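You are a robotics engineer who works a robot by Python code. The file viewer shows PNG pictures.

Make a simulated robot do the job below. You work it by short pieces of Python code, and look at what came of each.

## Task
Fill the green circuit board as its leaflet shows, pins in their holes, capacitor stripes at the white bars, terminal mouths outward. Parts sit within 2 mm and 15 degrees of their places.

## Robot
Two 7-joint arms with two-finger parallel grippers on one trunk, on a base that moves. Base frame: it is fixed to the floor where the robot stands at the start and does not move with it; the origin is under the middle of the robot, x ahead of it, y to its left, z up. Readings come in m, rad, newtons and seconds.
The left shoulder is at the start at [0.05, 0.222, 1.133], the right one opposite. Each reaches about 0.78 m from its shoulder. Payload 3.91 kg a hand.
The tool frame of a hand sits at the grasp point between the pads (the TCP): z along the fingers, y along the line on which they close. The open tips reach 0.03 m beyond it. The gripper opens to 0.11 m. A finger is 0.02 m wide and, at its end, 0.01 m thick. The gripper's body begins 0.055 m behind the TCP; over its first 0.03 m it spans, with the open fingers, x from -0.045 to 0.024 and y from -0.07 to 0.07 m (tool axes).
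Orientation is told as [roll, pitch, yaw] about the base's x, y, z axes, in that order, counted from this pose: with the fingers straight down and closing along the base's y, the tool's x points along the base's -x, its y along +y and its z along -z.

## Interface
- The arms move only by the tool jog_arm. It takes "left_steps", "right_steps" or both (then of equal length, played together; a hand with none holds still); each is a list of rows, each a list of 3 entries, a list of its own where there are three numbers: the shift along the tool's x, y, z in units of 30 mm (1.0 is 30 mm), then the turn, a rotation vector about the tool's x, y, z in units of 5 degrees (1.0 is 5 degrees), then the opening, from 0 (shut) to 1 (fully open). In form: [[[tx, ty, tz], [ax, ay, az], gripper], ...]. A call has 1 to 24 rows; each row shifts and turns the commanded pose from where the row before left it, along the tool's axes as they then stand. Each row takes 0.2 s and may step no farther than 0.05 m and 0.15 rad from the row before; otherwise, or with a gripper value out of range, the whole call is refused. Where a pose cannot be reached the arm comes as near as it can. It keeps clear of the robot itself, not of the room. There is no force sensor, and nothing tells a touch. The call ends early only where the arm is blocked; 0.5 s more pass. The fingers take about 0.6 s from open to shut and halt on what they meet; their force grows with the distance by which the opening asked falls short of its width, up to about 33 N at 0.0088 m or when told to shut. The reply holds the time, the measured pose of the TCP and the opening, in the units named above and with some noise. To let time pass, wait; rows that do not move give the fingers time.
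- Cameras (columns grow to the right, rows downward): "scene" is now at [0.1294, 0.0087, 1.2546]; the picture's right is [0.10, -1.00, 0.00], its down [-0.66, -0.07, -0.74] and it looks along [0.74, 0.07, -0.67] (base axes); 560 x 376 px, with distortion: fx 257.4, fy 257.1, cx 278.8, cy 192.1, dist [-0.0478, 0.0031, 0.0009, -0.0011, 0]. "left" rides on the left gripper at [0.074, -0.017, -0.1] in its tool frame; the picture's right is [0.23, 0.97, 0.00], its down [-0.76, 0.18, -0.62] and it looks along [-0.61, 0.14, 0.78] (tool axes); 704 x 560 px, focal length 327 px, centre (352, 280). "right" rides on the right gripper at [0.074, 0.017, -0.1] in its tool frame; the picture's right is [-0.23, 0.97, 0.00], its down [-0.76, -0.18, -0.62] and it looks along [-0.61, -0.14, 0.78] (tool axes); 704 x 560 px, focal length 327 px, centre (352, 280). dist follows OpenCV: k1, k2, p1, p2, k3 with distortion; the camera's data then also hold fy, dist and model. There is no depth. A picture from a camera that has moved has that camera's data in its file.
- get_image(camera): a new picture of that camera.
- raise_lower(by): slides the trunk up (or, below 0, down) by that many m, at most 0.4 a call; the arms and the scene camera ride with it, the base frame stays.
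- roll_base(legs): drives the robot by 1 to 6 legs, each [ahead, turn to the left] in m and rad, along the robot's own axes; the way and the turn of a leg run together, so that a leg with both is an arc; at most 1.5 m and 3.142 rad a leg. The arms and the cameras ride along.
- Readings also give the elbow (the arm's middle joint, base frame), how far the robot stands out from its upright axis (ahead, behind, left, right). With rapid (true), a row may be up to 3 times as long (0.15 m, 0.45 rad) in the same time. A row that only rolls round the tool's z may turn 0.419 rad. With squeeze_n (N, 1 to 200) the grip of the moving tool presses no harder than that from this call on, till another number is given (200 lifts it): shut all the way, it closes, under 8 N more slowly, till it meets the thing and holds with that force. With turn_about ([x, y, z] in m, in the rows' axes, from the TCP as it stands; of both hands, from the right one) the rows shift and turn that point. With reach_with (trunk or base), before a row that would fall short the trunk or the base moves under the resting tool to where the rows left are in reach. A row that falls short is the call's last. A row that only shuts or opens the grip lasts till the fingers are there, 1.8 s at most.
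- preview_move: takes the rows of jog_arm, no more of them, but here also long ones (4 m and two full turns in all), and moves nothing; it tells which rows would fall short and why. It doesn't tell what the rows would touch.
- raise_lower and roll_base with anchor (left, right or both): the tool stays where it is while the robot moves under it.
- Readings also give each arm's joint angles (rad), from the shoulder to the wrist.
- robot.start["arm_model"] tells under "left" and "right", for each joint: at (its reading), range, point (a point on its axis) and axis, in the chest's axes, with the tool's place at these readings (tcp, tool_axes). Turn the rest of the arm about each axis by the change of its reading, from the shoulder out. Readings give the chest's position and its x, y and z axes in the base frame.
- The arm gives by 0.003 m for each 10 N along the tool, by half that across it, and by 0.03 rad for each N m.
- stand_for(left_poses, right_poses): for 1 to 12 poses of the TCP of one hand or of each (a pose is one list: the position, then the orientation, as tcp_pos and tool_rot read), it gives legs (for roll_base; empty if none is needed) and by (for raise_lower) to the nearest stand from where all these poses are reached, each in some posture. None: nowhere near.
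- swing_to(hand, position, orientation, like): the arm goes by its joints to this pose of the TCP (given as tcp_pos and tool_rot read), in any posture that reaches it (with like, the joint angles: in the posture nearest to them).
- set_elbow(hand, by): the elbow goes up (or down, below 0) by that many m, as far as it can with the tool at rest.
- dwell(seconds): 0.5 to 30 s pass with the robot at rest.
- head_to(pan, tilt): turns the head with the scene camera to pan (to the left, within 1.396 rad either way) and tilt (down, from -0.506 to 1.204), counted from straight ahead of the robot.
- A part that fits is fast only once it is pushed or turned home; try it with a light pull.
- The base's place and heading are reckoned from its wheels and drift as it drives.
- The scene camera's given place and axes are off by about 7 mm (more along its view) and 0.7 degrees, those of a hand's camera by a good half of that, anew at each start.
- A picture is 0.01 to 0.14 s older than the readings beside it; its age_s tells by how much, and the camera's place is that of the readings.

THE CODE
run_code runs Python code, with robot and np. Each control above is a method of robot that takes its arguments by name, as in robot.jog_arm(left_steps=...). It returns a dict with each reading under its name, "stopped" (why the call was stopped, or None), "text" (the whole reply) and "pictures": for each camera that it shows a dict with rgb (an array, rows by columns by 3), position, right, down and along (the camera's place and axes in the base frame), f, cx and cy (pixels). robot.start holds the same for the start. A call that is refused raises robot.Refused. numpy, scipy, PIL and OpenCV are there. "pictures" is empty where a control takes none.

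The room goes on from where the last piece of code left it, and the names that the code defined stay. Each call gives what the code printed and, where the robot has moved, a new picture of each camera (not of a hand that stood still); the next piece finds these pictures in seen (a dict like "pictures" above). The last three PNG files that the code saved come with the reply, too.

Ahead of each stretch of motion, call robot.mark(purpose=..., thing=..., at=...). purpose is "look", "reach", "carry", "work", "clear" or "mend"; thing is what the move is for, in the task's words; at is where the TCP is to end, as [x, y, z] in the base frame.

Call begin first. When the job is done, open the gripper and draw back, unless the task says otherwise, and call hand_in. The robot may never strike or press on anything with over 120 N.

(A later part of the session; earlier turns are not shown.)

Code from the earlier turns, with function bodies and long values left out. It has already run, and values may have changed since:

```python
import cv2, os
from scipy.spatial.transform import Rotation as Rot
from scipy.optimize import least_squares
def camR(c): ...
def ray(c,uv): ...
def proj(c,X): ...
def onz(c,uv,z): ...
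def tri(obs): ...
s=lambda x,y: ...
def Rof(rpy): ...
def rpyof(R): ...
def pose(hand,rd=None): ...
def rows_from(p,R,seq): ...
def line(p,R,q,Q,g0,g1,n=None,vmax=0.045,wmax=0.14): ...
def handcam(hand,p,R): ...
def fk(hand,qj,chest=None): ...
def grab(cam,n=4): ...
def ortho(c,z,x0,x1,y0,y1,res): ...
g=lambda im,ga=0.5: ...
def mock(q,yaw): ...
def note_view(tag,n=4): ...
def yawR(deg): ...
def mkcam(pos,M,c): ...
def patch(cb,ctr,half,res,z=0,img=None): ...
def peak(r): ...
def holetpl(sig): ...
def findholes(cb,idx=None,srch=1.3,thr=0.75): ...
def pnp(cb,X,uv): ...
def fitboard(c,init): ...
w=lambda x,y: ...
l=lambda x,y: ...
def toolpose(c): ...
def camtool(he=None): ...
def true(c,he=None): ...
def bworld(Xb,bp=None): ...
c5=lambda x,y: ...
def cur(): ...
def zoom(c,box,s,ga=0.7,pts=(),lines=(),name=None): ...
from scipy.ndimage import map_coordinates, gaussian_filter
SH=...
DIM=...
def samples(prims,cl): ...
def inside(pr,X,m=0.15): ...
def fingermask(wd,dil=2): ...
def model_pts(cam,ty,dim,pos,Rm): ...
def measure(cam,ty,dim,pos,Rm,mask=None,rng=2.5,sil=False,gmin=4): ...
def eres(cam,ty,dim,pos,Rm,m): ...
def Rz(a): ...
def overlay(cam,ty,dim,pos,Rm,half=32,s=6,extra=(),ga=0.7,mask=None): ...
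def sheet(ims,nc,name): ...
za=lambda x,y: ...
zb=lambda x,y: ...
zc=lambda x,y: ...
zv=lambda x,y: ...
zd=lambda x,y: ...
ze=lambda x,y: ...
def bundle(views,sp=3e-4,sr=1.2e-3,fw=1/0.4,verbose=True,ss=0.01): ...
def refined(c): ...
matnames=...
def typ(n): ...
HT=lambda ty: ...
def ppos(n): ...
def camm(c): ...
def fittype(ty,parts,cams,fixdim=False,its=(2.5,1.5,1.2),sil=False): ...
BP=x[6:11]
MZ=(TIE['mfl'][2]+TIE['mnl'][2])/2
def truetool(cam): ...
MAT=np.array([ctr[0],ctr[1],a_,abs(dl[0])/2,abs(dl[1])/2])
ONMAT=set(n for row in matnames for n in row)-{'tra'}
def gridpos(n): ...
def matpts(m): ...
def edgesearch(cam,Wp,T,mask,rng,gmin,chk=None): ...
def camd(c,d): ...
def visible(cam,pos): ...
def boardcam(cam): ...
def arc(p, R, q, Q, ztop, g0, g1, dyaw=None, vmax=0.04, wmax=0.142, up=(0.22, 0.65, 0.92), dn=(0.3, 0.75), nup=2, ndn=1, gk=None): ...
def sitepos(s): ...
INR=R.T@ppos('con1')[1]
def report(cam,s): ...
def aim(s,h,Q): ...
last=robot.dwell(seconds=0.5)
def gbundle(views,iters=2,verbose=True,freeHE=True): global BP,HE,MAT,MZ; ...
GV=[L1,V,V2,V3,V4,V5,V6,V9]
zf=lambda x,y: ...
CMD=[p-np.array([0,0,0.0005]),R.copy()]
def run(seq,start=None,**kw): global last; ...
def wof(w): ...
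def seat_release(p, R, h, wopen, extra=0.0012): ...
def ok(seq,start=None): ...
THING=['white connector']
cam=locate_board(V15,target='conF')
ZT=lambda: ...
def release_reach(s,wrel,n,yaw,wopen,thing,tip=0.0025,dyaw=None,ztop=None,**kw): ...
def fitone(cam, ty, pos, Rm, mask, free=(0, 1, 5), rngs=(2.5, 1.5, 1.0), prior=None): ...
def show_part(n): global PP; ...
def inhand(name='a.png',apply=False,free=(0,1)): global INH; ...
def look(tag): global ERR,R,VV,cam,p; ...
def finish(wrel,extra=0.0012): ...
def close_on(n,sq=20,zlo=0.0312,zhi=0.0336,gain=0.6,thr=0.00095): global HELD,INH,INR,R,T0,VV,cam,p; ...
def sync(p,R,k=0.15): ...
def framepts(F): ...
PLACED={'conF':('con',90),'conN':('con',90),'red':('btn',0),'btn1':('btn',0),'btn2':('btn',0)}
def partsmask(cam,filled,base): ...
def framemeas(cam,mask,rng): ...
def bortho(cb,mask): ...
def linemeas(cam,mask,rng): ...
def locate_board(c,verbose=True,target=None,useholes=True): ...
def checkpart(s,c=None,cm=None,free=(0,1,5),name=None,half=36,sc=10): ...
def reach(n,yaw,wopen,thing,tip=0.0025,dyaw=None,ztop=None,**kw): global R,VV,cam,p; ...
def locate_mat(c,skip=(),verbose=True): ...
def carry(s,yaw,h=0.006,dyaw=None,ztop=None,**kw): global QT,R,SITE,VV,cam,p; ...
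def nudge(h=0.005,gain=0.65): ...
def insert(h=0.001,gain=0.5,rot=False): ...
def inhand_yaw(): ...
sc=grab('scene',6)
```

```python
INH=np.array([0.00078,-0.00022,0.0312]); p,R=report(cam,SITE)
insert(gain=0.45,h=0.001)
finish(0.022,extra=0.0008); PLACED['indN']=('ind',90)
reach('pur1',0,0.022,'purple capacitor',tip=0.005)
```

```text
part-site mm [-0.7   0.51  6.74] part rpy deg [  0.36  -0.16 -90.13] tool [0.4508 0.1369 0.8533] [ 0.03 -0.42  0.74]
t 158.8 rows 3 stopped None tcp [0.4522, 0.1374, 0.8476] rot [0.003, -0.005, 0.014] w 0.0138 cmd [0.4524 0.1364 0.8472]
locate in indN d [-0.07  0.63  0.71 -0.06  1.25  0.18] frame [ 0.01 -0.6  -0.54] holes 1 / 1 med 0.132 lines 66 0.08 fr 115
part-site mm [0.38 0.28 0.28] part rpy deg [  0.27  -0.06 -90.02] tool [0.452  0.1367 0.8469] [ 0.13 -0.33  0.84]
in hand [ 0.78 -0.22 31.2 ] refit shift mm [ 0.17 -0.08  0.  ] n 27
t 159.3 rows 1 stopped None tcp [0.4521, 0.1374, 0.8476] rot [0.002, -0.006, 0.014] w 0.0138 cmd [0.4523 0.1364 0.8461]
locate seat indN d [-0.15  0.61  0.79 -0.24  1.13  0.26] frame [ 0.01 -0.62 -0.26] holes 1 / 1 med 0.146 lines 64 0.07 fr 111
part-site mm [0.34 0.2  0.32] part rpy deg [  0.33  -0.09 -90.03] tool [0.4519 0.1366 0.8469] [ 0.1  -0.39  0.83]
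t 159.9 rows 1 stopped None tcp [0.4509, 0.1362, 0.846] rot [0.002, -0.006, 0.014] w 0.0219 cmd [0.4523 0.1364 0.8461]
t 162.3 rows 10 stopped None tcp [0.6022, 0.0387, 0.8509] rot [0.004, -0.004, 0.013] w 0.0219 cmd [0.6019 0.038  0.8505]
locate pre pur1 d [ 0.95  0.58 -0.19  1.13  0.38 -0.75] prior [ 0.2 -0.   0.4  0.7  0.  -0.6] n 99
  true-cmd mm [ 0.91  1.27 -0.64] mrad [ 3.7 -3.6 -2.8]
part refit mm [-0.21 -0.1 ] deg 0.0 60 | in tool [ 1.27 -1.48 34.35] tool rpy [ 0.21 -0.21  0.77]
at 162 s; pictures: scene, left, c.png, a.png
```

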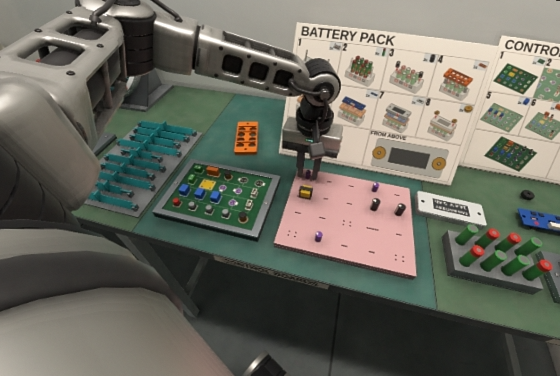

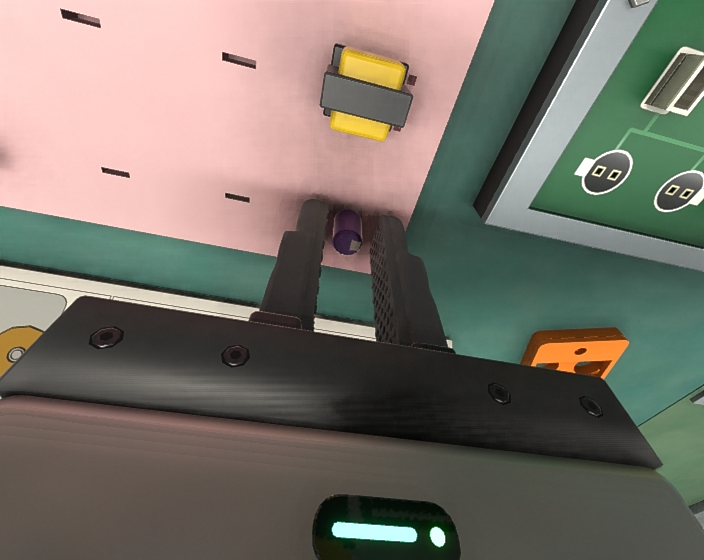

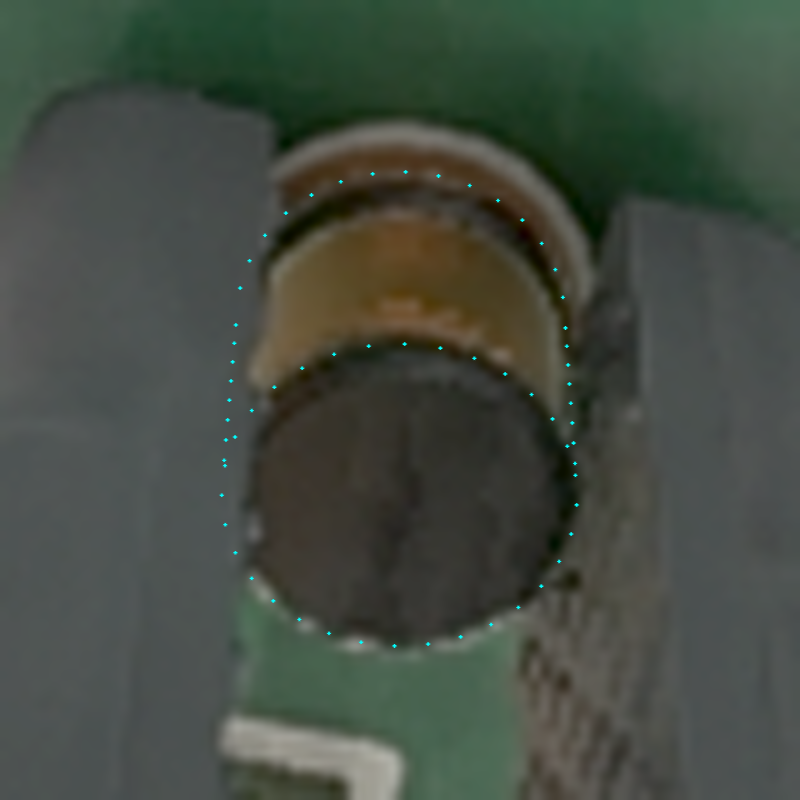

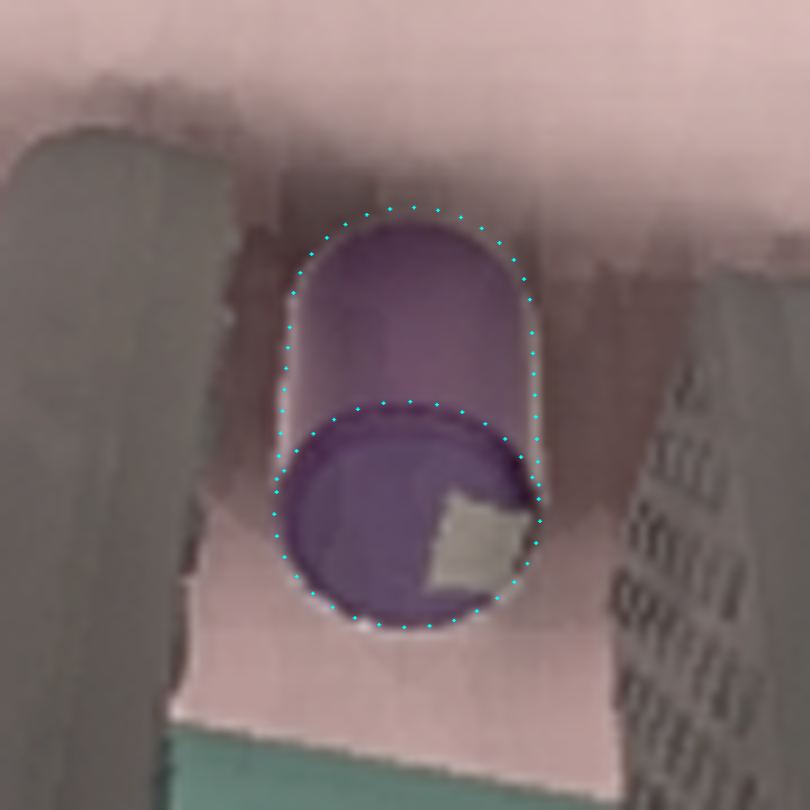

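```python
SH['cyl']=lambda d:[('c',d[0],d[2] if len(d)>2 else 0,d[1])]
DIM['pur']=np.array([6.1,19.2,0.7]); DIM['blk']=np.array([7.8,24.2,0.5])
gbundle(GV,iters=2,freeHE=False)
PIN=dict(con=5,term=4,btn=4.25,film=10.5,ind=4.5,pur=3,blk=3.75)
def slotpts(gone):
    X=[];T=[]
    for n in gone:
        ty=typ(n)
        rects=[(sx*4.5,sy*6.5,1.3,1.3) for sx in(-1,1) for sy in(-1,1)] if ty=='rel' else [(0,0,1.3,PIN[ty]+1.3)]
        for cx,cy,hx,hy in rects:
            us=[0] if hy<2 else np.linspace(-hy+1.5,hy-1.5,3)
            loc=[((cx+sg*hx,cy+u),(0,1)) for sg in(-1,1) for u in us]+[((cx,cy+sg*hy),(1,0)) for sg in(-1,1)]
            for a,t in loc: X.append(np.r_[gridpos(n),MZ]+Rz(MAT[2])@np.r_[a,0]/1000);T.append(Rz(MAT[2])@np.r_[t,0.])
    return np.array(X),np.array(T)
ALLP=[n for row in matnames for n in row if n!='tra']
def locate_mat(c,skip=(),verbose=True):
    c['tp']=toolpose(c); c['mask']=fingermask(c['rd']['left_width']); c.setdefault('onmat',sorted(ONMAT-set(skip)))
    p2,R2=pose('left',c['rd']); d0=0.5*np.r_[p2-c['tp'][0],Rot.from_matrix(R2@c['tp'][1].T).as_rotvec()]; d=d0.copy()
    SX,ST=slotpts([n for n in ALLP if n not in c['onmat'] and 'grasp '+n!=c['tag']]); m2=c['mask'].copy(); cv2.circle(m2,(352,228),28,1,-1)
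    for rng in(6,4,2.5,1.5,1.3,1.2):
        cam=camd(c,d); Wl=[];U=[];N=[];G_=[]
        for n in c['onmat']:
            pos,Rm=ppos(n)
            if not visible(cam,pos): continue
            ty=typ(n); m=measure(cam,ty,DIM[ty],pos,Rm,mask=c['mask'],rng=rng,sil=rng>3)
            if len(m[0])>5: Wl.append(model_pts(cam,ty,DIM[ty],pos,Rm)[-1][m[0]]);U.append(m[1]);N.append(m[2]);G_.append(m[3]*0.35)
        Wp,T=matpts(MAT); m=edgesearch(cam,Wp,T,c['mask'],rng,25); Wl.append(Wp[m[0]]);U.append(m[1]);N.append(m[2]);G_.append(m[3]*0.7); ns=0
        if rng<2:
            m=edgesearch(cam,SX,ST,m2,rng,30); Wl.append(SX[m[0]]);U.append(m[1]);N.append(m[2]);G_.append(m[3]*0.8); ns=len(m[0])
        Wl,U,N,G_=np.vstack(Wl),np.vstack(U),np.vstack(N),np.concatenate(G_)
        r=least_squares(lambda d:np.r_[((proj(camd(c,d),Wl)-U)*N).sum(1)*G_/0.3,(d-d0)/np.r_[[6e-4]*3,[1e-3]*3]],d,x_scale=1e-3,loss='soft_l1',f_scale=1.5); d=r.x
    c['d']=d
    if verbose: print('locate',c['tag'],'d',(d*1000).round(2),'prior',(d0*1000).round(1),'n',len(U),'slots',ns,'slot res',np.median(abs(r.fun[len(U)-ns:len(U)])*0.375).round(2) if ns else None)
    return camd(c,d)
def stripe(cm,ty,pos,Rm):
    # heading of the white top mark in the part's frame (90 deg = as it stood on the mat)
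    r_,h=DIM[ty][0],DIM[ty][1]+0.5; a=np.arange(-r_,r_+.01,0.1); Y,X=np.meshgrid(a,a)
    uv=proj(cm,pos+np.c_[X.ravel(),Y.ravel(),np.full(X.size,h)]@Rm.T/1000).astype(np.float32)
    im=cv2.remap(cm['rgb'],uv[:,0].reshape(X.shape),uv[:,1].reshape(X.shape),cv2.INTER_CUBIC).astype(float); G_=im[...,1]; ins=np.hypot(X,Y)<r_-0.9
    lo,hi=np.percentile(G_[ins],[30,95]); m=(G_>(lo+hi)/2)&ins
    n_,lab,st,ce=cv2.connectedComponentsWithStats(m.astype(np.uint8)); m=lab==1+np.argmax(st[1:,4])
    cx,cy=X[m].mean(),Y[m].mean(); gs=gaussian_filter(G_,2); gx_,gy_=np.gradient(gs); w_=(gx_**2+gy_**2)*(np.hypot(X,Y)<r_-1.6)*(cv2.dilate(m.astype(np.uint8),np.ones((9,9),np.uint8))>0)
    a4=np.degrees(np.angle((w_*np.exp(4j*np.arctan2(gy_,gx_))).sum())/4)
    print('  stripe centroid',round(cx,2),round(cy,2),'heading',round(np.degrees(np.arctan2(cy,cx)),1),'edge angle',round(a4,1)); return np.degrees(np.arctan2(cy,cx)),a4
cam=locate_mat(VV); p,R=truetool(cam); show_part('pur1'); stripe(cam,'pur',*PP)
```

```text
HE [-1.65  1.44  1.63 -1.28 -6.48 -2.19] [0. 0. 0. 0. 0. 0.] fg [ 0.9715 -0.4472] 
BP [0.5007 0.211  0.8152 0.017  1.    ] MZ 0.81535 MAT [ 0.5251 -0.0636  0.0165  0.1061  0.1281]
{'blk': [7.92, 23.91, 0.67], 'btn': [5.76, 5.07, 5.93, 12.9], 'con': [4.44, 7.9, 10.81], 'film': [4.63, 12.76, 17.33], 'ind': [7.42, 15.34], 'pur': [6.15, 19.27, 0.6], 'rel': [7.25, 9.27, 14.51], 'term': [5.27, 7.8, 13.45]}
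{'blk1': [0.1, -0.1, np.float64(0.0)], 'blk2': [0.0, -0.0, np.float64(-0.0)], 'btnA': [0.1, 0.1, np.float64(0.1)], 'btnB': [-0.0, -0.1, np.float64(0.9)], 'btnC': [-0.1, -0.0, np.float64(-0.6)], 'btnR': [0.0, -0.1, np.float64(1.7)], 'con1': [0.0, -0.0, np.float64(0.3)], 'con2': [0.0, 0.0, np.float64(0.9)], 'film': [0.1, 0.0, np.float64(1.1)], 'ind1': [0.1, 0.2, np.float64(0.0)], 'ind2': [0.1, 0.1, np.float64(-0.0)], 'pur1': [0.1, 0.1, np.float64(-0.0)], 'pur2': [0.1, -0.1, np.float64(0.0)], 'pur3': [-0.1, 0.1, np.float64(0.0)], 'relA': [-0.1, -0.0, np.float64(0.2)], 'relB': [-0.1, 0.2, np.float64(-0.0)], 'relC': [0.0, -0.2, np.float64(0.6)], 'term1': [0.2, 0.1, np.float64(0.2)], 'term2': [-0.0, -0.0, np.float64(-0.3)]}
locate pre pur1 d [ 0.02  0.12  0.85  0.93  0.67 -0.79] prior [ 0.2 -0.   0.4  0.7  0.  -0.6] n 129 slots 32 slot res 0.21
part refit mm [-0.3  -0.23] deg 0.0 59 | in tool [ 0.74 -1.41 35.52] tool rpy [ 0.2  -0.19  0.77]
  stripe centroid 0.56 3.24 heading 80.2 edge angle -0.2
at 162 s; pictures: a.png
```

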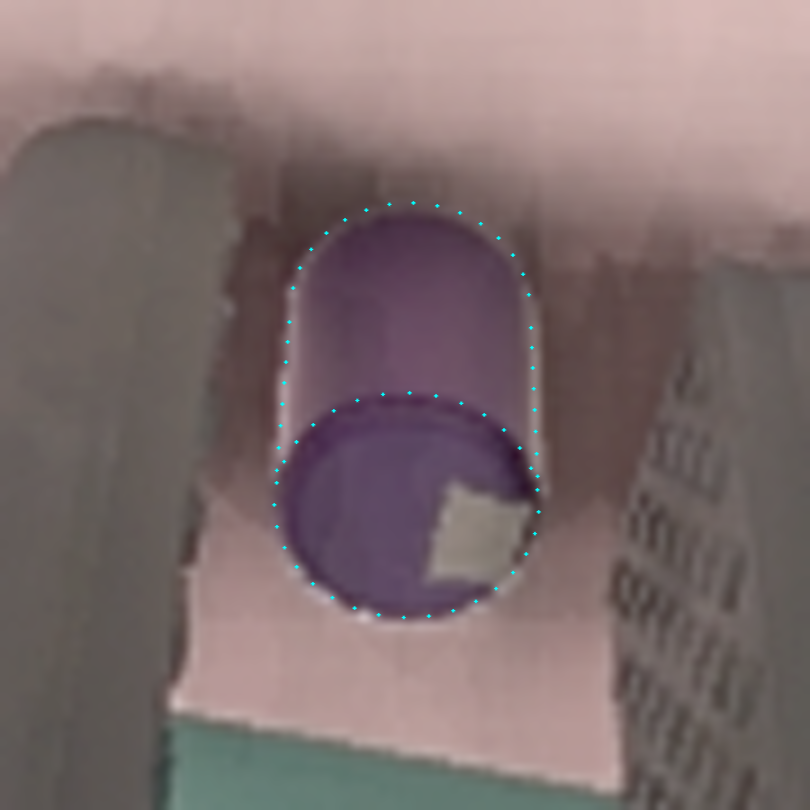

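```python
def stripe_hand():
    return stripe(cam,typ(HELD),p+R@INH,R@INR)
close_on('pur1',zlo=0.033,zhi=0.037,gain=0.55)
assert 0.010<last['left_width']<0.014
stripe_hand()
carry('purB',0,h=0.0068); stripe_hand()
```

```text
t 163.4 rows 3 stopped None tcp [0.6012, 0.0365, 0.8513] rot [0.002, -0.005, 0.013] w 0.0112 cmd [0.602  0.0375 0.8504]
locate grasp pur1 d [-0.52  1.32  1.03 -0.54  0.46  1.  ] prior [-0.3  0.1  0.8 -0.7 -0.2  0.3] n 70 slots 32 slot res 0.22
  true-cmd mm [-0.8   0.14  0.43] mrad [ 2.3 -3.6 -2.5]
before [ 0.74 -1.41 35.52] as it stood, in tool [ 0.1  -0.14 35.47]
in hand [ 0.1   0.03 35.47] refit shift mm [-0.16  0.    0.  ] n 22
  stripe centroid 0.54 2.89 heading 79.4 edge angle -1.3
t 165.7 rows 10 stopped None tcp [0.5181, 0.1749, 0.8574] rot [0.004, -0.004, 0.013] w 0.0112 cmd [0.5184 0.1745 0.8575]
locate hover purB d [-0.92 -0.23 -0.09  1.43 -0.27  2.13] frame [-0.06 -0.56 -0.87] holes 10 / 10 med 0.079 lines 273 0.11 fr 103
part-site mm [-0.02  0.46  6.42] part rpy deg [0.09 0.08 0.07] tool [0.5181 0.1745 0.8571] [ 0.25 -0.17  0.86]
  true-cmd mm [ 0.02  0.4  -0.38] mrad [1.6 1.3 1.2]
in hand [-0.06  0.03 35.47] refit shift mm [ 0.  -0.3  0. ] n 26
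  stripe centroid 0.44 3.08 heading 81.8 edge angle 1.0
at 166 s; pictures: scene, left, b.png, a.png
```

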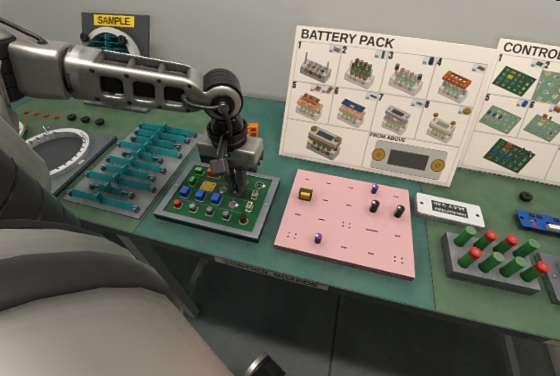

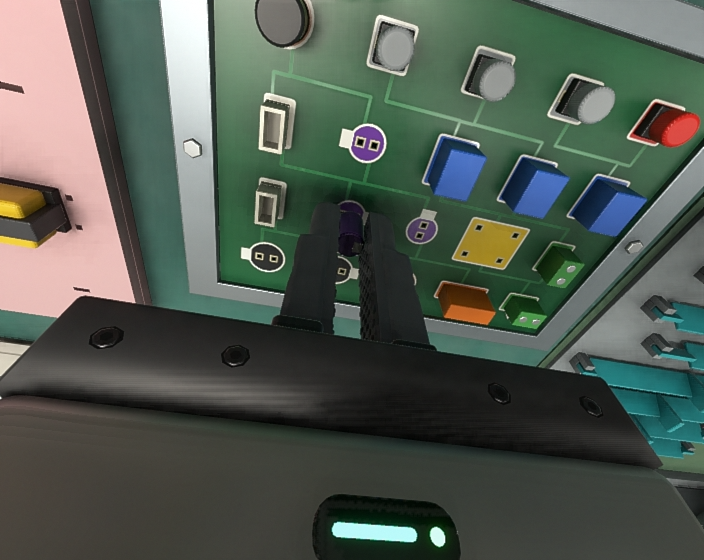

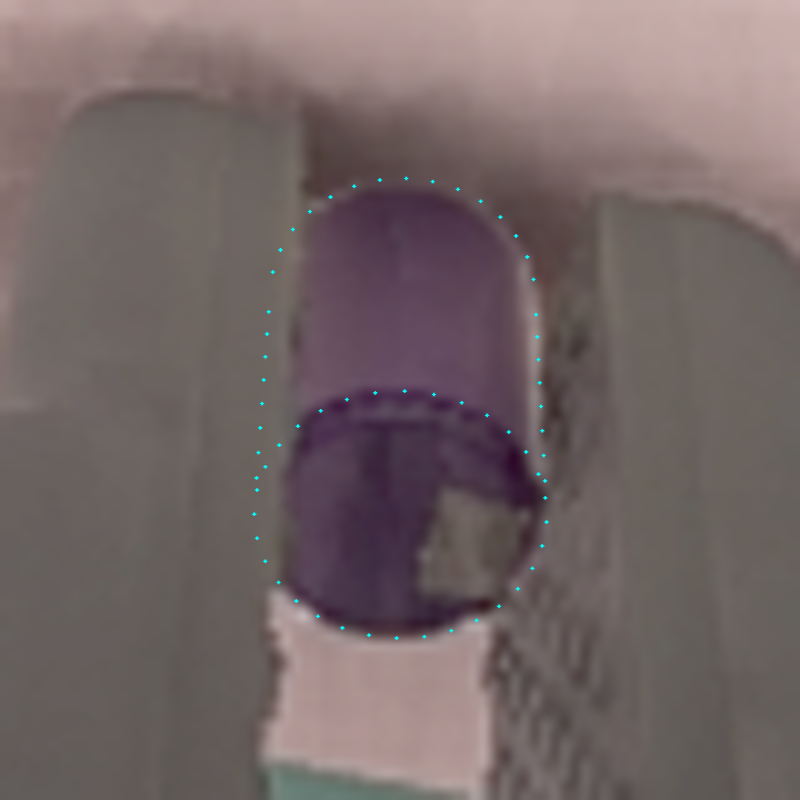

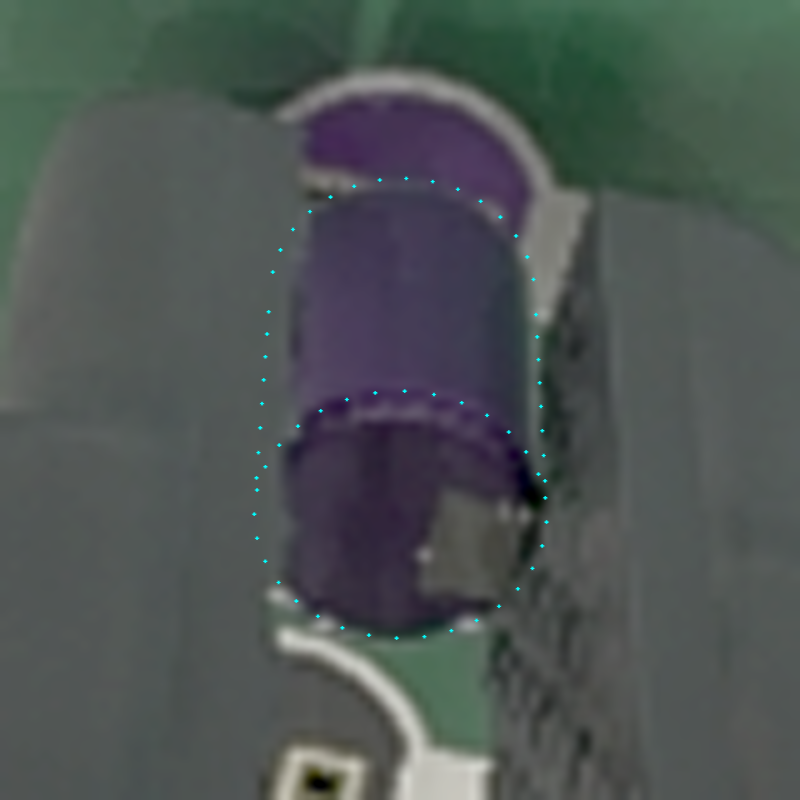

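```python
INH[1]=-0.0001; p,R=report(cam,SITE)
insert(gain=0.5,h=0.001)
finish(0.021); PLACED['purB']=('pur',0)
reach('pur2',0,0.021,'purple capacitor',tip=0.005); stripe(cam,'pur',*PP)
```

```text
part-site mm [-0.02  0.33  6.42] part rpy deg [0.09 0.08 0.07] tool [0.5181 0.1745 0.8571] [ 0.25 -0.17  0.86]
t 166.6 rows 3 stopped None tcp [0.5177, 0.175, 0.8521] rot [0.002, -0.005, 0.013] w 0.0112 cmd [0.5184 0.1744 0.852 ]
locate in purB d [-0.02  0.71  1.44  1.44 -0.04  1.69] frame [-0.04 -0.48 -0.87] holes 10 / 10 med 0.073 lines 281 0.11 fr 103
part-site mm [-0.01  0.3   1.08] part rpy deg [0.   0.04 0.07] tool [0.5181 0.1746 0.8518] [ 0.17 -0.2   0.86]
in hand [-0.06 -0.1  35.47] refit shift mm [ 0.05 -0.18  0.  ] n 26
t 167.1 rows 1 stopped None tcp [0.5191, 0.1734, 0.851] rot [0.002, -0.005, 0.013] w 0.0112 cmd [0.5184 0.1744 0.8498]
locate seat purB d [-1.33 -0.89  0.12 -0.93  1.58  2.71] frame [-0.02 -0.41 -0.56] holes 10 / 10 med 0.077 lines 276 0.11 fr 97
part-site mm [ 0.12  0.22 -0.39] part rpy deg [-0.01 -0.03  0.06] tool [0.5182 0.1745 0.8503] [ 0.16 -0.27  0.85]
t 167.6 rows 1 stopped None tcp [0.5185, 0.1744, 0.85] rot [0.002, -0.005, 0.013] w 0.0216 cmd [0.5184 0.1744 0.8498]
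t 170.7 rows 13 stopped None tcp [0.6021, -0.1115, 0.849] rot [-0.001, -0.001, 0.015] w 0.0216 cmd [ 0.604  -0.1124  0.8503]
locate pre pur2 d [-1.27  0.05  0.55  0.62  1.92  0.31] prior [-0.8  0.1  0.3  0.5  1.4  0.1] n 287 slots 48 slot res 0.19
  true-cmd mm [-1.69  0.65 -1.48] mrad [-1.3 -1.8 -1.4]
part refit mm [-0.34 -0.07] deg 0.0 61 | in tool [-1.28 -0.7  33.53] tool rpy [-0.08 -0.1   0.86]
  stripe centroid 0.54 3.18 heading 80.4 edge angle 1.6
at 171 s; pictures: scene, left, c.png, a.png
```

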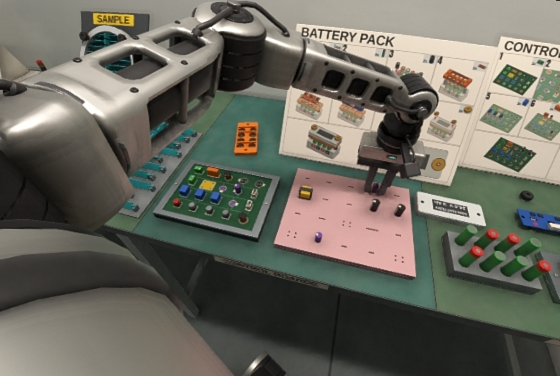

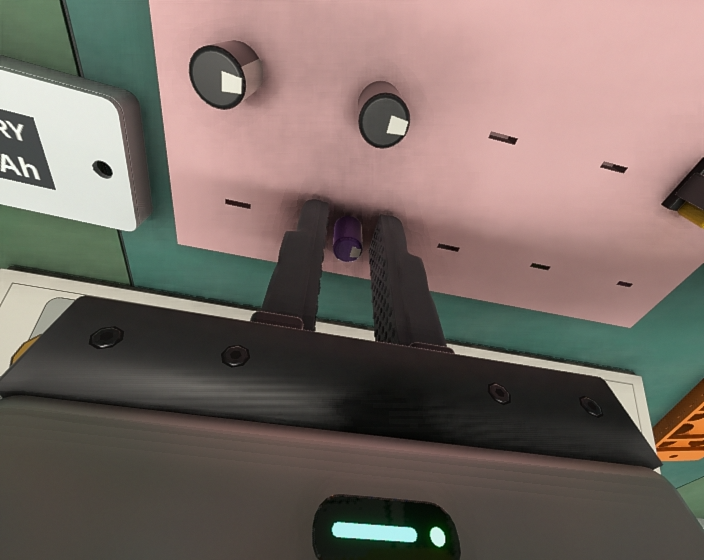

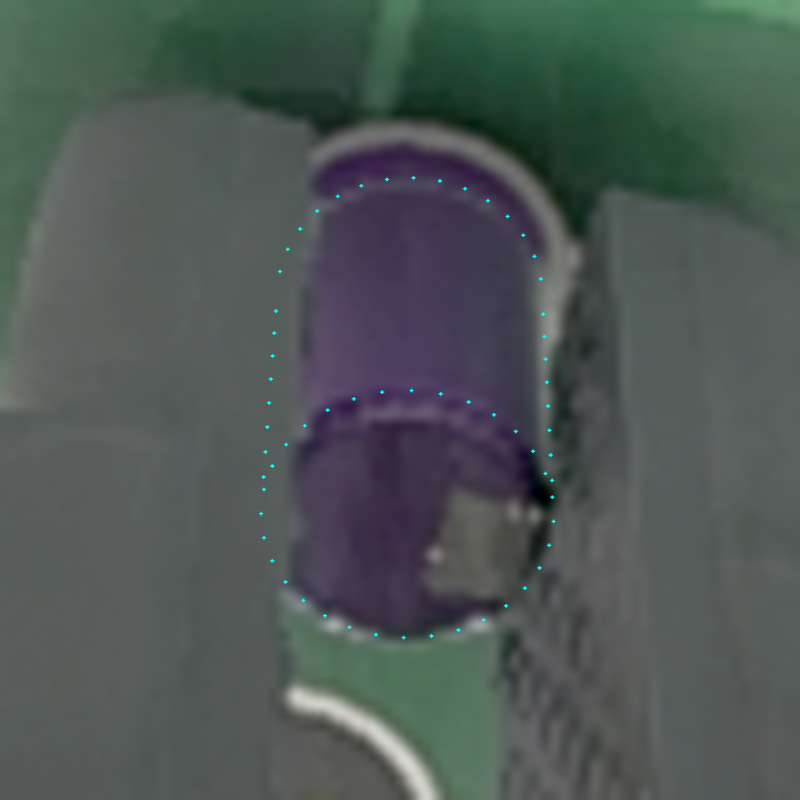

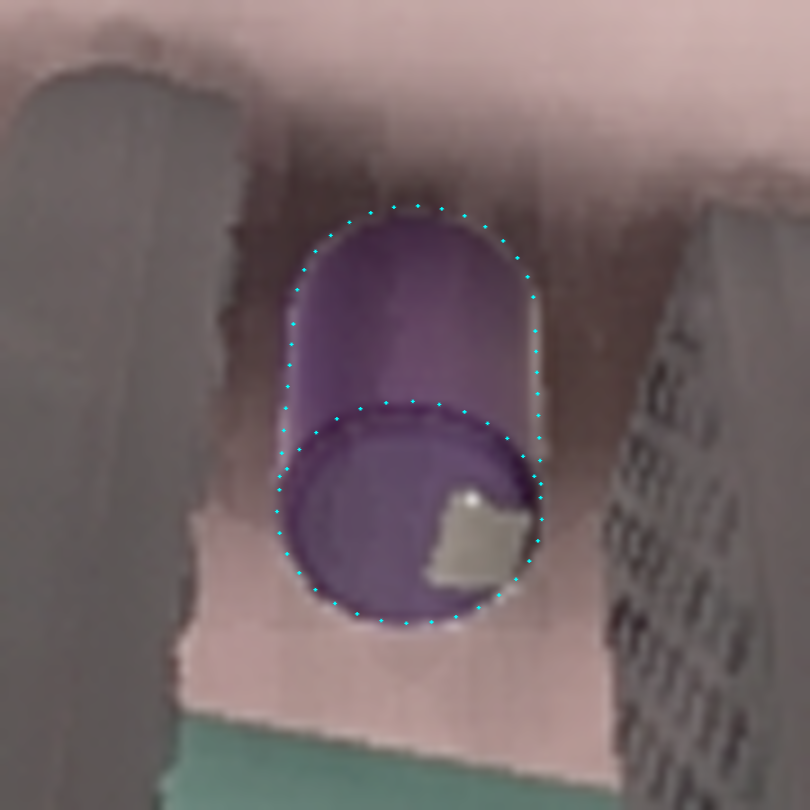

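```python
close_on('pur2',zlo=0.033,zhi=0.037,gain=0.55)
assert 0.010<last['left_width']<0.014
INH[1]=-0.0001
carry('purA',90,h=0.0068,ztop=MZ+INH[2]+0.038); stripe_hand()
```

```text
t 171.6 rows 1 stopped None tcp [0.6026, -0.1114, 0.8492] rot [-0.001, -0.001, 0.015] w 0.0114 cmd [ 0.6038 -0.1123  0.8501]
locate grasp pur2 d [-1.27  0.01  0.5   0.69  1.96  0.27] prior [-0.7  0.1  0.3  0.4  1.5  0.1] n 224 slots 48 slot res 0.2
  true-cmd mm [-1.02  0.63 -1.09] mrad [-1.  -1.7 -1.3]
before [-1.28 -0.7  33.53] as it stood, in tool [-0.85 -0.77 33.69]
in hand [-0.85  0.03 33.63] refit shift mm [-0.17  0.    0.  ] n 22
t 175.4 rows 17 stopped None tcp [0.5165, 0.2104, 0.8555] rot [-0.001, -0.003, 1.586] w 0.0114 cmd [0.5178 0.2106 0.8557]
locate hover purA d [ 0.67 -1.1   1.49 -1.75 -0.56  0.89] frame [-0.35 -0.01  0.61] holes 7 / 7 med 0.096 lines 182 0.11 fr 87
part-site mm [-0.88 -0.88  6.77] part rpy deg [ 0.18 -0.04 90.02] tool [0.5168 0.2093 0.8556] [ 0.12 -0.16 90.91]
  true-cmd mm [-0.75 -0.91 -0.03] mrad [0.7 3.2 0.4]
in hand [-1.02 -0.1  33.63] refit shift mm [-0.22 -0.16  0.  ] n 23
  stripe centroid 0.41 3.23 heading 82.7 edge angle -2.1
at 175 s; pictures: scene, left, b.png, a.png
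```

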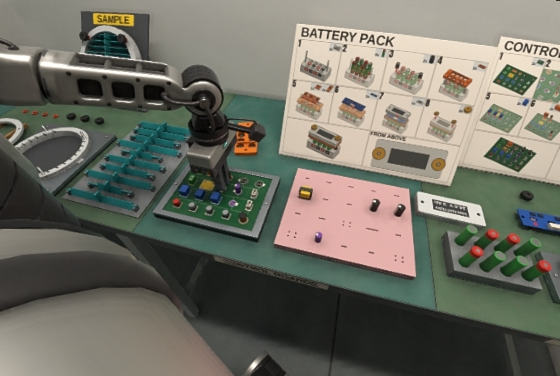

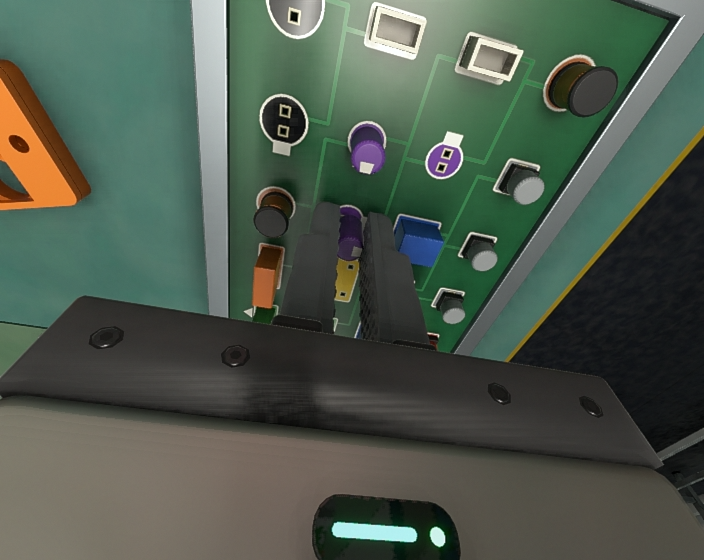

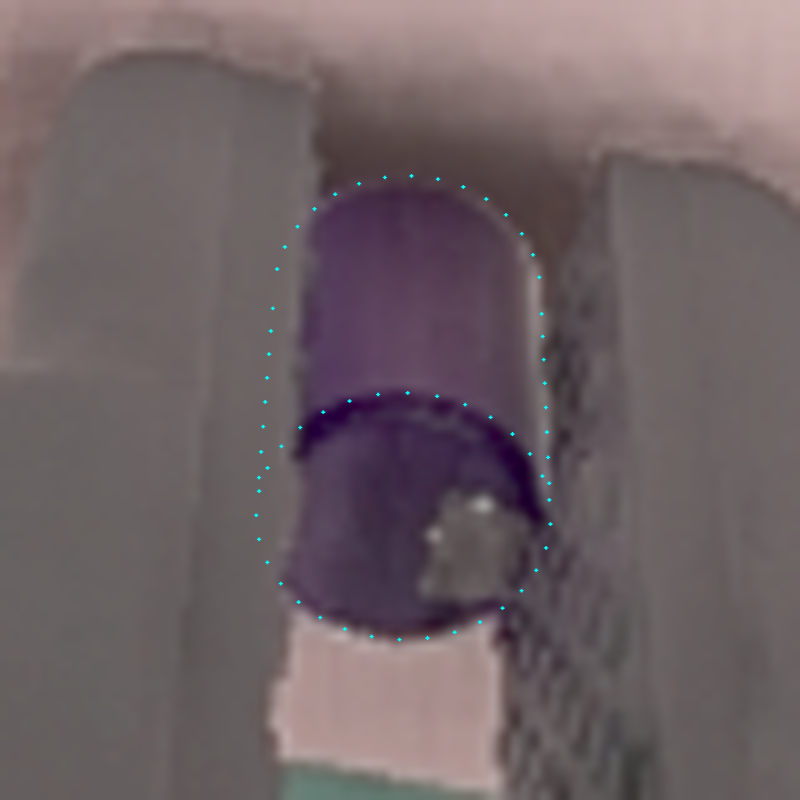

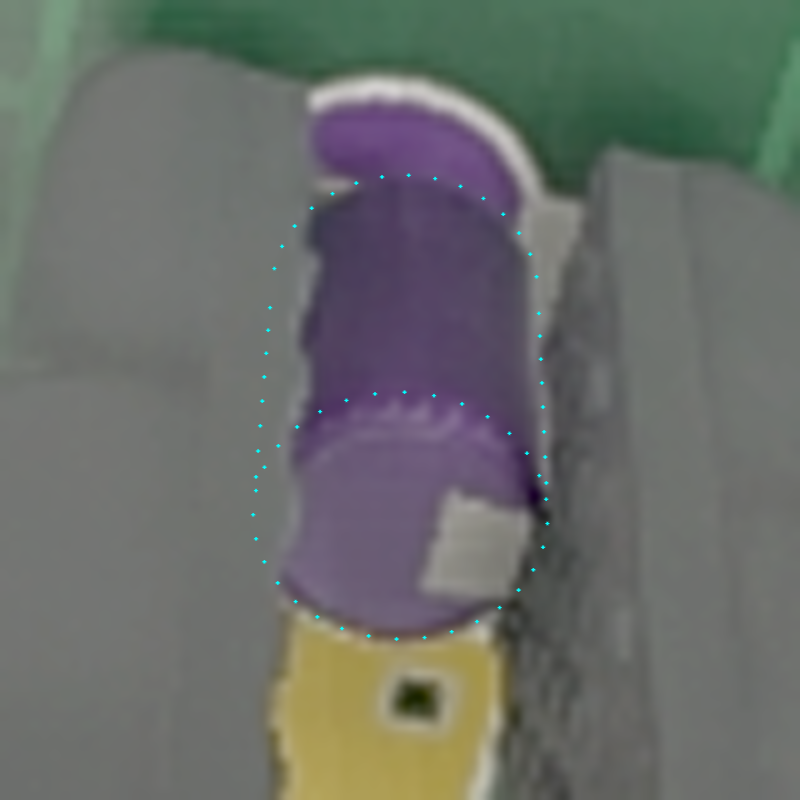

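```python
insert(gain=0.5,h=0.001)
finish(0.020); PLACED['purA']=('pur',90)
reach('pur3',0,0.020,'purple capacitor',tip=0.005,ztop=MZ+0.03+0.037); stripe(cam,'pur',*PP)
```

```text
t 176.3 rows 3 stopped None tcp [0.5182, 0.2107, 0.8504] rot [0.0, -0.003, 1.586] w 0.0114 cmd [0.5182 0.2109 0.8499]
locate in purA d [ 1.75  0.37  0.88 -0.23  0.37  0.89] frame [-0.34 -0.01  0.12] holes 7 / 7 med 0.093 lines 179 0.11 fr 78
part-site mm [ 0.02 -0.33  0.96] part rpy deg [ 0.2  -0.06 90.  ] tool [0.5177 0.2098 0.8498] [ 0.13 -0.17 90.88]
in hand [-1.02 -0.1  33.63] refit shift mm [-0.39 -0.26  0.  ] n 25
t 176.9 rows 1 stopped None tcp [0.5183, 0.2103, 0.8497] rot [-0.001, -0.001, 1.586] w 0.0114 cmd [0.5182 0.211  0.8477]
locate seat purA d [-0.28 -0.89 -0.5  -2.14 -1.54  0.22] frame [-0.37 -0.01  0.6 ] holes 7 / 7 med 0.08 lines 184 0.1 fr 78
part-site mm [-0.11  0.2  -0.21] part rpy deg [ 0.14 -0.02 89.99] tool [0.5175 0.2104 0.8487] [ 0.07 -0.13 90.88]
t 177.5 rows 1 stopped None tcp [0.518, 0.2121, 0.8472] rot [-0.001, -0.003, 1.586] w 0.0203 cmd [0.5182 0.211  0.8477]
t 181.2 rows 17 stopped None tcp [0.4459, -0.0163, 0.85] rot [0.004, -0.003, 0.016] w 0.0203 cmd [ 0.4463 -0.0148  0.8503]
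locate pre pur3 d [-0.93 -0.44  1.39 -0.38  0.75 -0.42] prior [-0.2 -0.5  0.5 -0.1  0.1 -0.2] n 183 slots 73 slot res 0.2
  true-cmd mm [-0.98 -0.85  0.03] mrad [ 3.9 -2.3 -0.6]
part refit mm [-0.25 -0.04] deg 0.0 59 | in tool [-0.66  0.67 35.04] tool rpy [ 0.22 -0.14  0.91]
  stripe centroid 0.52 3.23 heading 80.9 edge angle -0.4
at 181 s; pictures: scene, left, c.png, a.png
```

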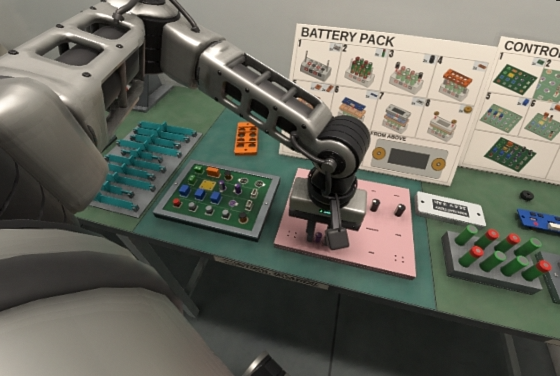

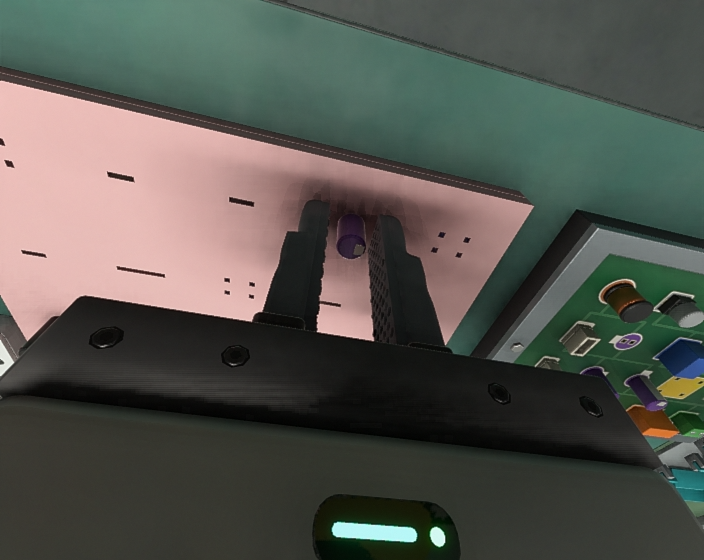

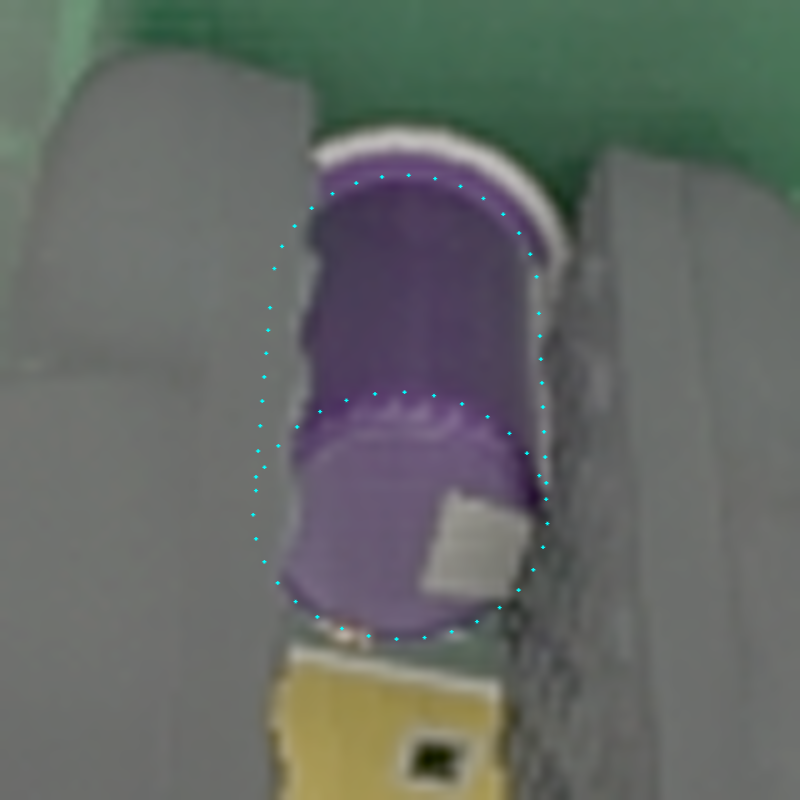

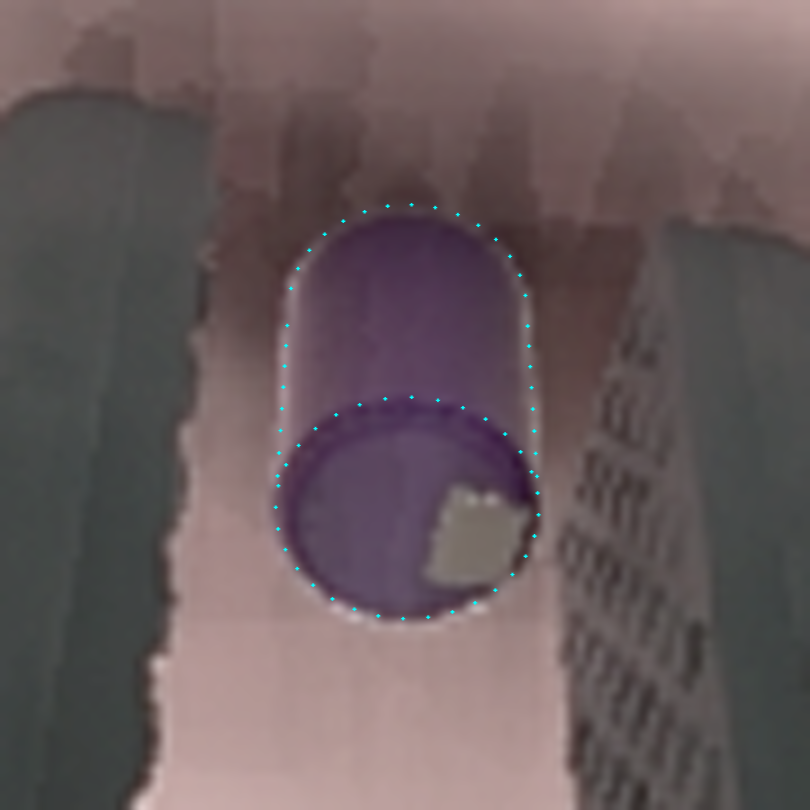

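```python
close_on('pur3',zlo=0.033,zhi=0.037,gain=0.55)
assert 0.010<last['left_width']<0.014
INH[1]=-0.0001
carry('purC',180,h=0.0068,ztop=MZ+INH[2]+0.038,dyaw=np.pi,wmax=0.22); stripe_hand()
```

```text
t 182.2 rows 1 stopped None tcp [0.4459, -0.0159, 0.8499] rot [0.004, -0.004, 0.017] w 0.0113 cmd [ 0.4461 -0.015   0.8504]
locate grasp pur3 d [-0.8  -0.54  1.26 -0.31  0.1  -0.06] prior [-0.1 -0.5  0.5 -0.2 -0.4  0.2] n 122 slots 68 slot res 0.2
  true-cmd mm [-0.8  -0.49 -0.19] mrad [ 3.5 -2.7  0.2]
before [-0.66  0.67 35.04] as it stood, in tool [-0.6   0.43 34.82]
in hand [-0.6   0.03 34.82] refit shift mm [-0.16  0.    0.  ] n 24
t 186.7 rows 20 stopped None tcp [0.4859, 0.1745, 0.8571] rot [0.009, -0.004, -3.125] w 0.0112 cmd [0.4855 0.1742 0.8569]
locate hover purC d [ 1.66 -0.59 -0.37 -0.48  0.8   1.27] frame [-0.13 -0.48 -0.33] holes 8 / 8 med 0.094 lines 239 0.1 fr 58
part-site mm [-0.95 -0.94  6.57] part rpy deg [   0.25   -0.01 -179.95] tool [0.4842 0.173  0.8566] [   0.48   -0.19 -178.98]
  true-cmd mm [-0.94 -0.8  -0.23] mrad [-4.4  0.1  0.8]
in hand [-0.76 -0.1  34.82] refit shift mm [ 0.1  -0.02  0.  ] n 25
  stripe centroid -0.72 2.99 heading 103.5 edge angle 19.3
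at 187 s; pictures: scene, left, b.png, a.png
```

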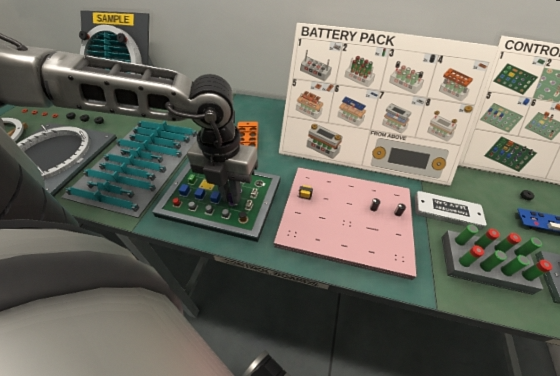

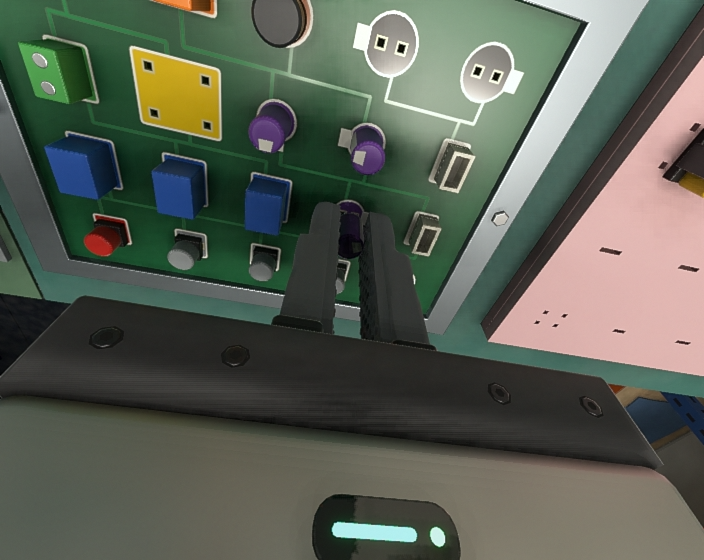

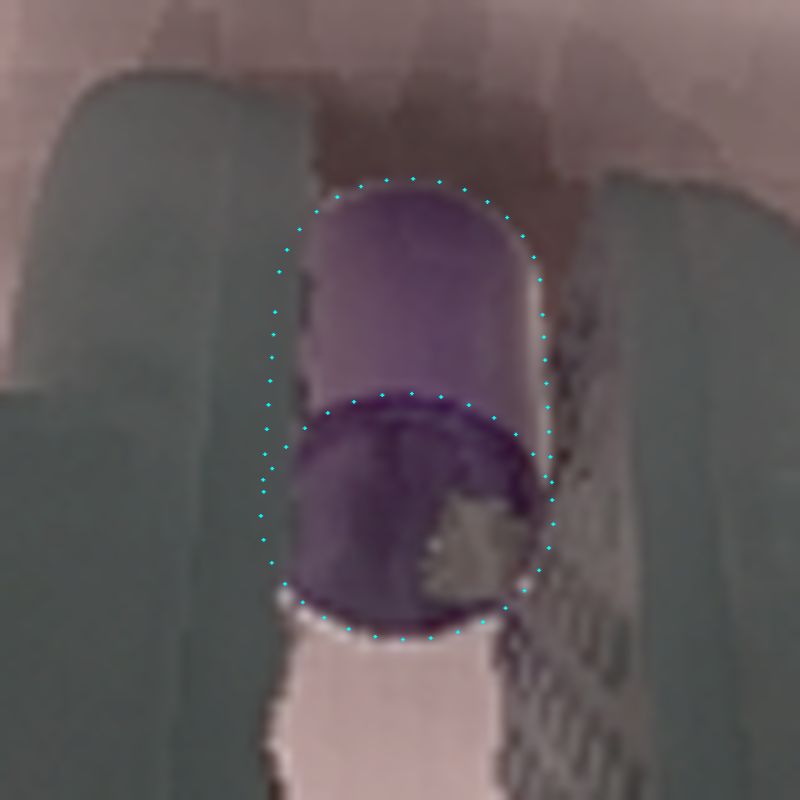

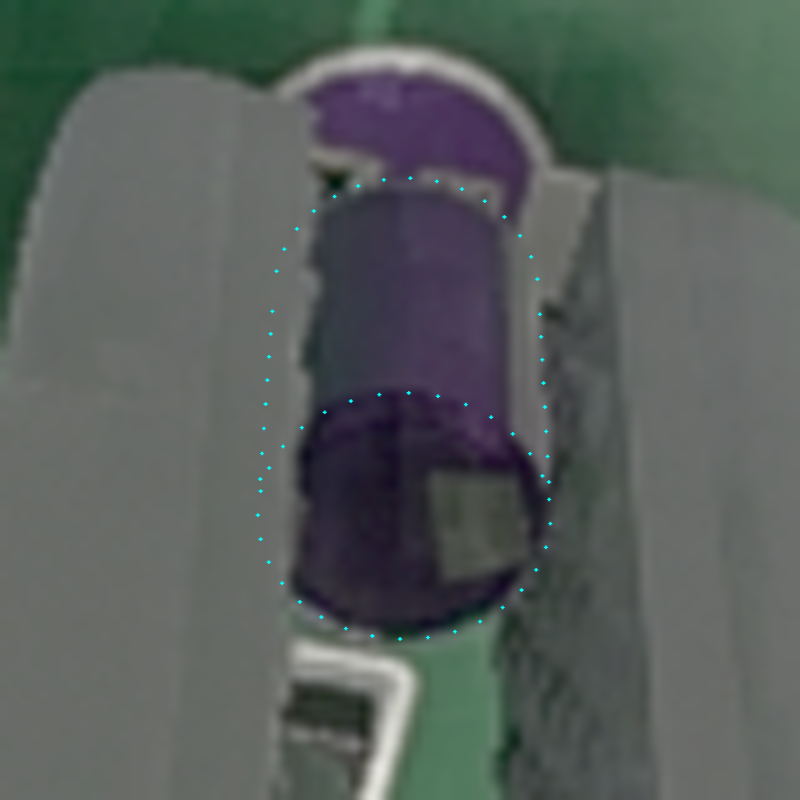

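```python
def retwist(deg,h=0.0064,gain=0.5):
    global INR,QT
    INR=INR@Rz(np.radians(deg)); a=Rot.from_matrix(Rz(-BP[3])@R@INR).as_euler('xyz')[2]; a0=np.round(a/(np.pi/2))*np.pi/2
    QT=Rz(BP[3]+a0)@INR.T; dR=Rz(a0-a); cp,cR=CMD
    e=p+dR@R@INH-sitepos(SITE); swing=(dR@R@INH-R@INH)[:2]
    q=cp+np.r_[-gain*ERR[:2]-swing,h-ERR[2]]
    robot.mark(purpose='mend',thing=THING[0],at=aim(SITE,h,QT).tolist())
    run(line(cp,cR,q,dR@cR,0,0,n=max(1,int(np.ceil(abs(a0-a)/0.11))))); look('twist'); inhand(); stripe_hand()
retwist(20)
```

```text
t 187.8 rows 4 stopped None tcp [0.4855, 0.173, 0.8569] rot [0.008, -0.006, 2.81] w 0.0112 cmd [0.4858 0.1742 0.8567]
locate twist purC d [1.44 0.55 0.25 0.01 1.8  1.48] frame [-0.11 -0.42  0.07] holes 8 / 8 med 0.102 lines 242 0.13 fr 69
part-site mm [-0.49 -0.14  6.3 ] part rpy deg [   0.09   -0.28 -179.95] tool [0.4848 0.1734 0.8564] [  0.41  -0.41 161.03]
in hand [-0.76 -0.1  34.82] refit shift mm [-0.05  0.27  0.  ] n 23
  stripe centroid 0.28 3.06 heading 84.7 edge angle -0.2
at 188 s; pictures: scene, left, a.png
```

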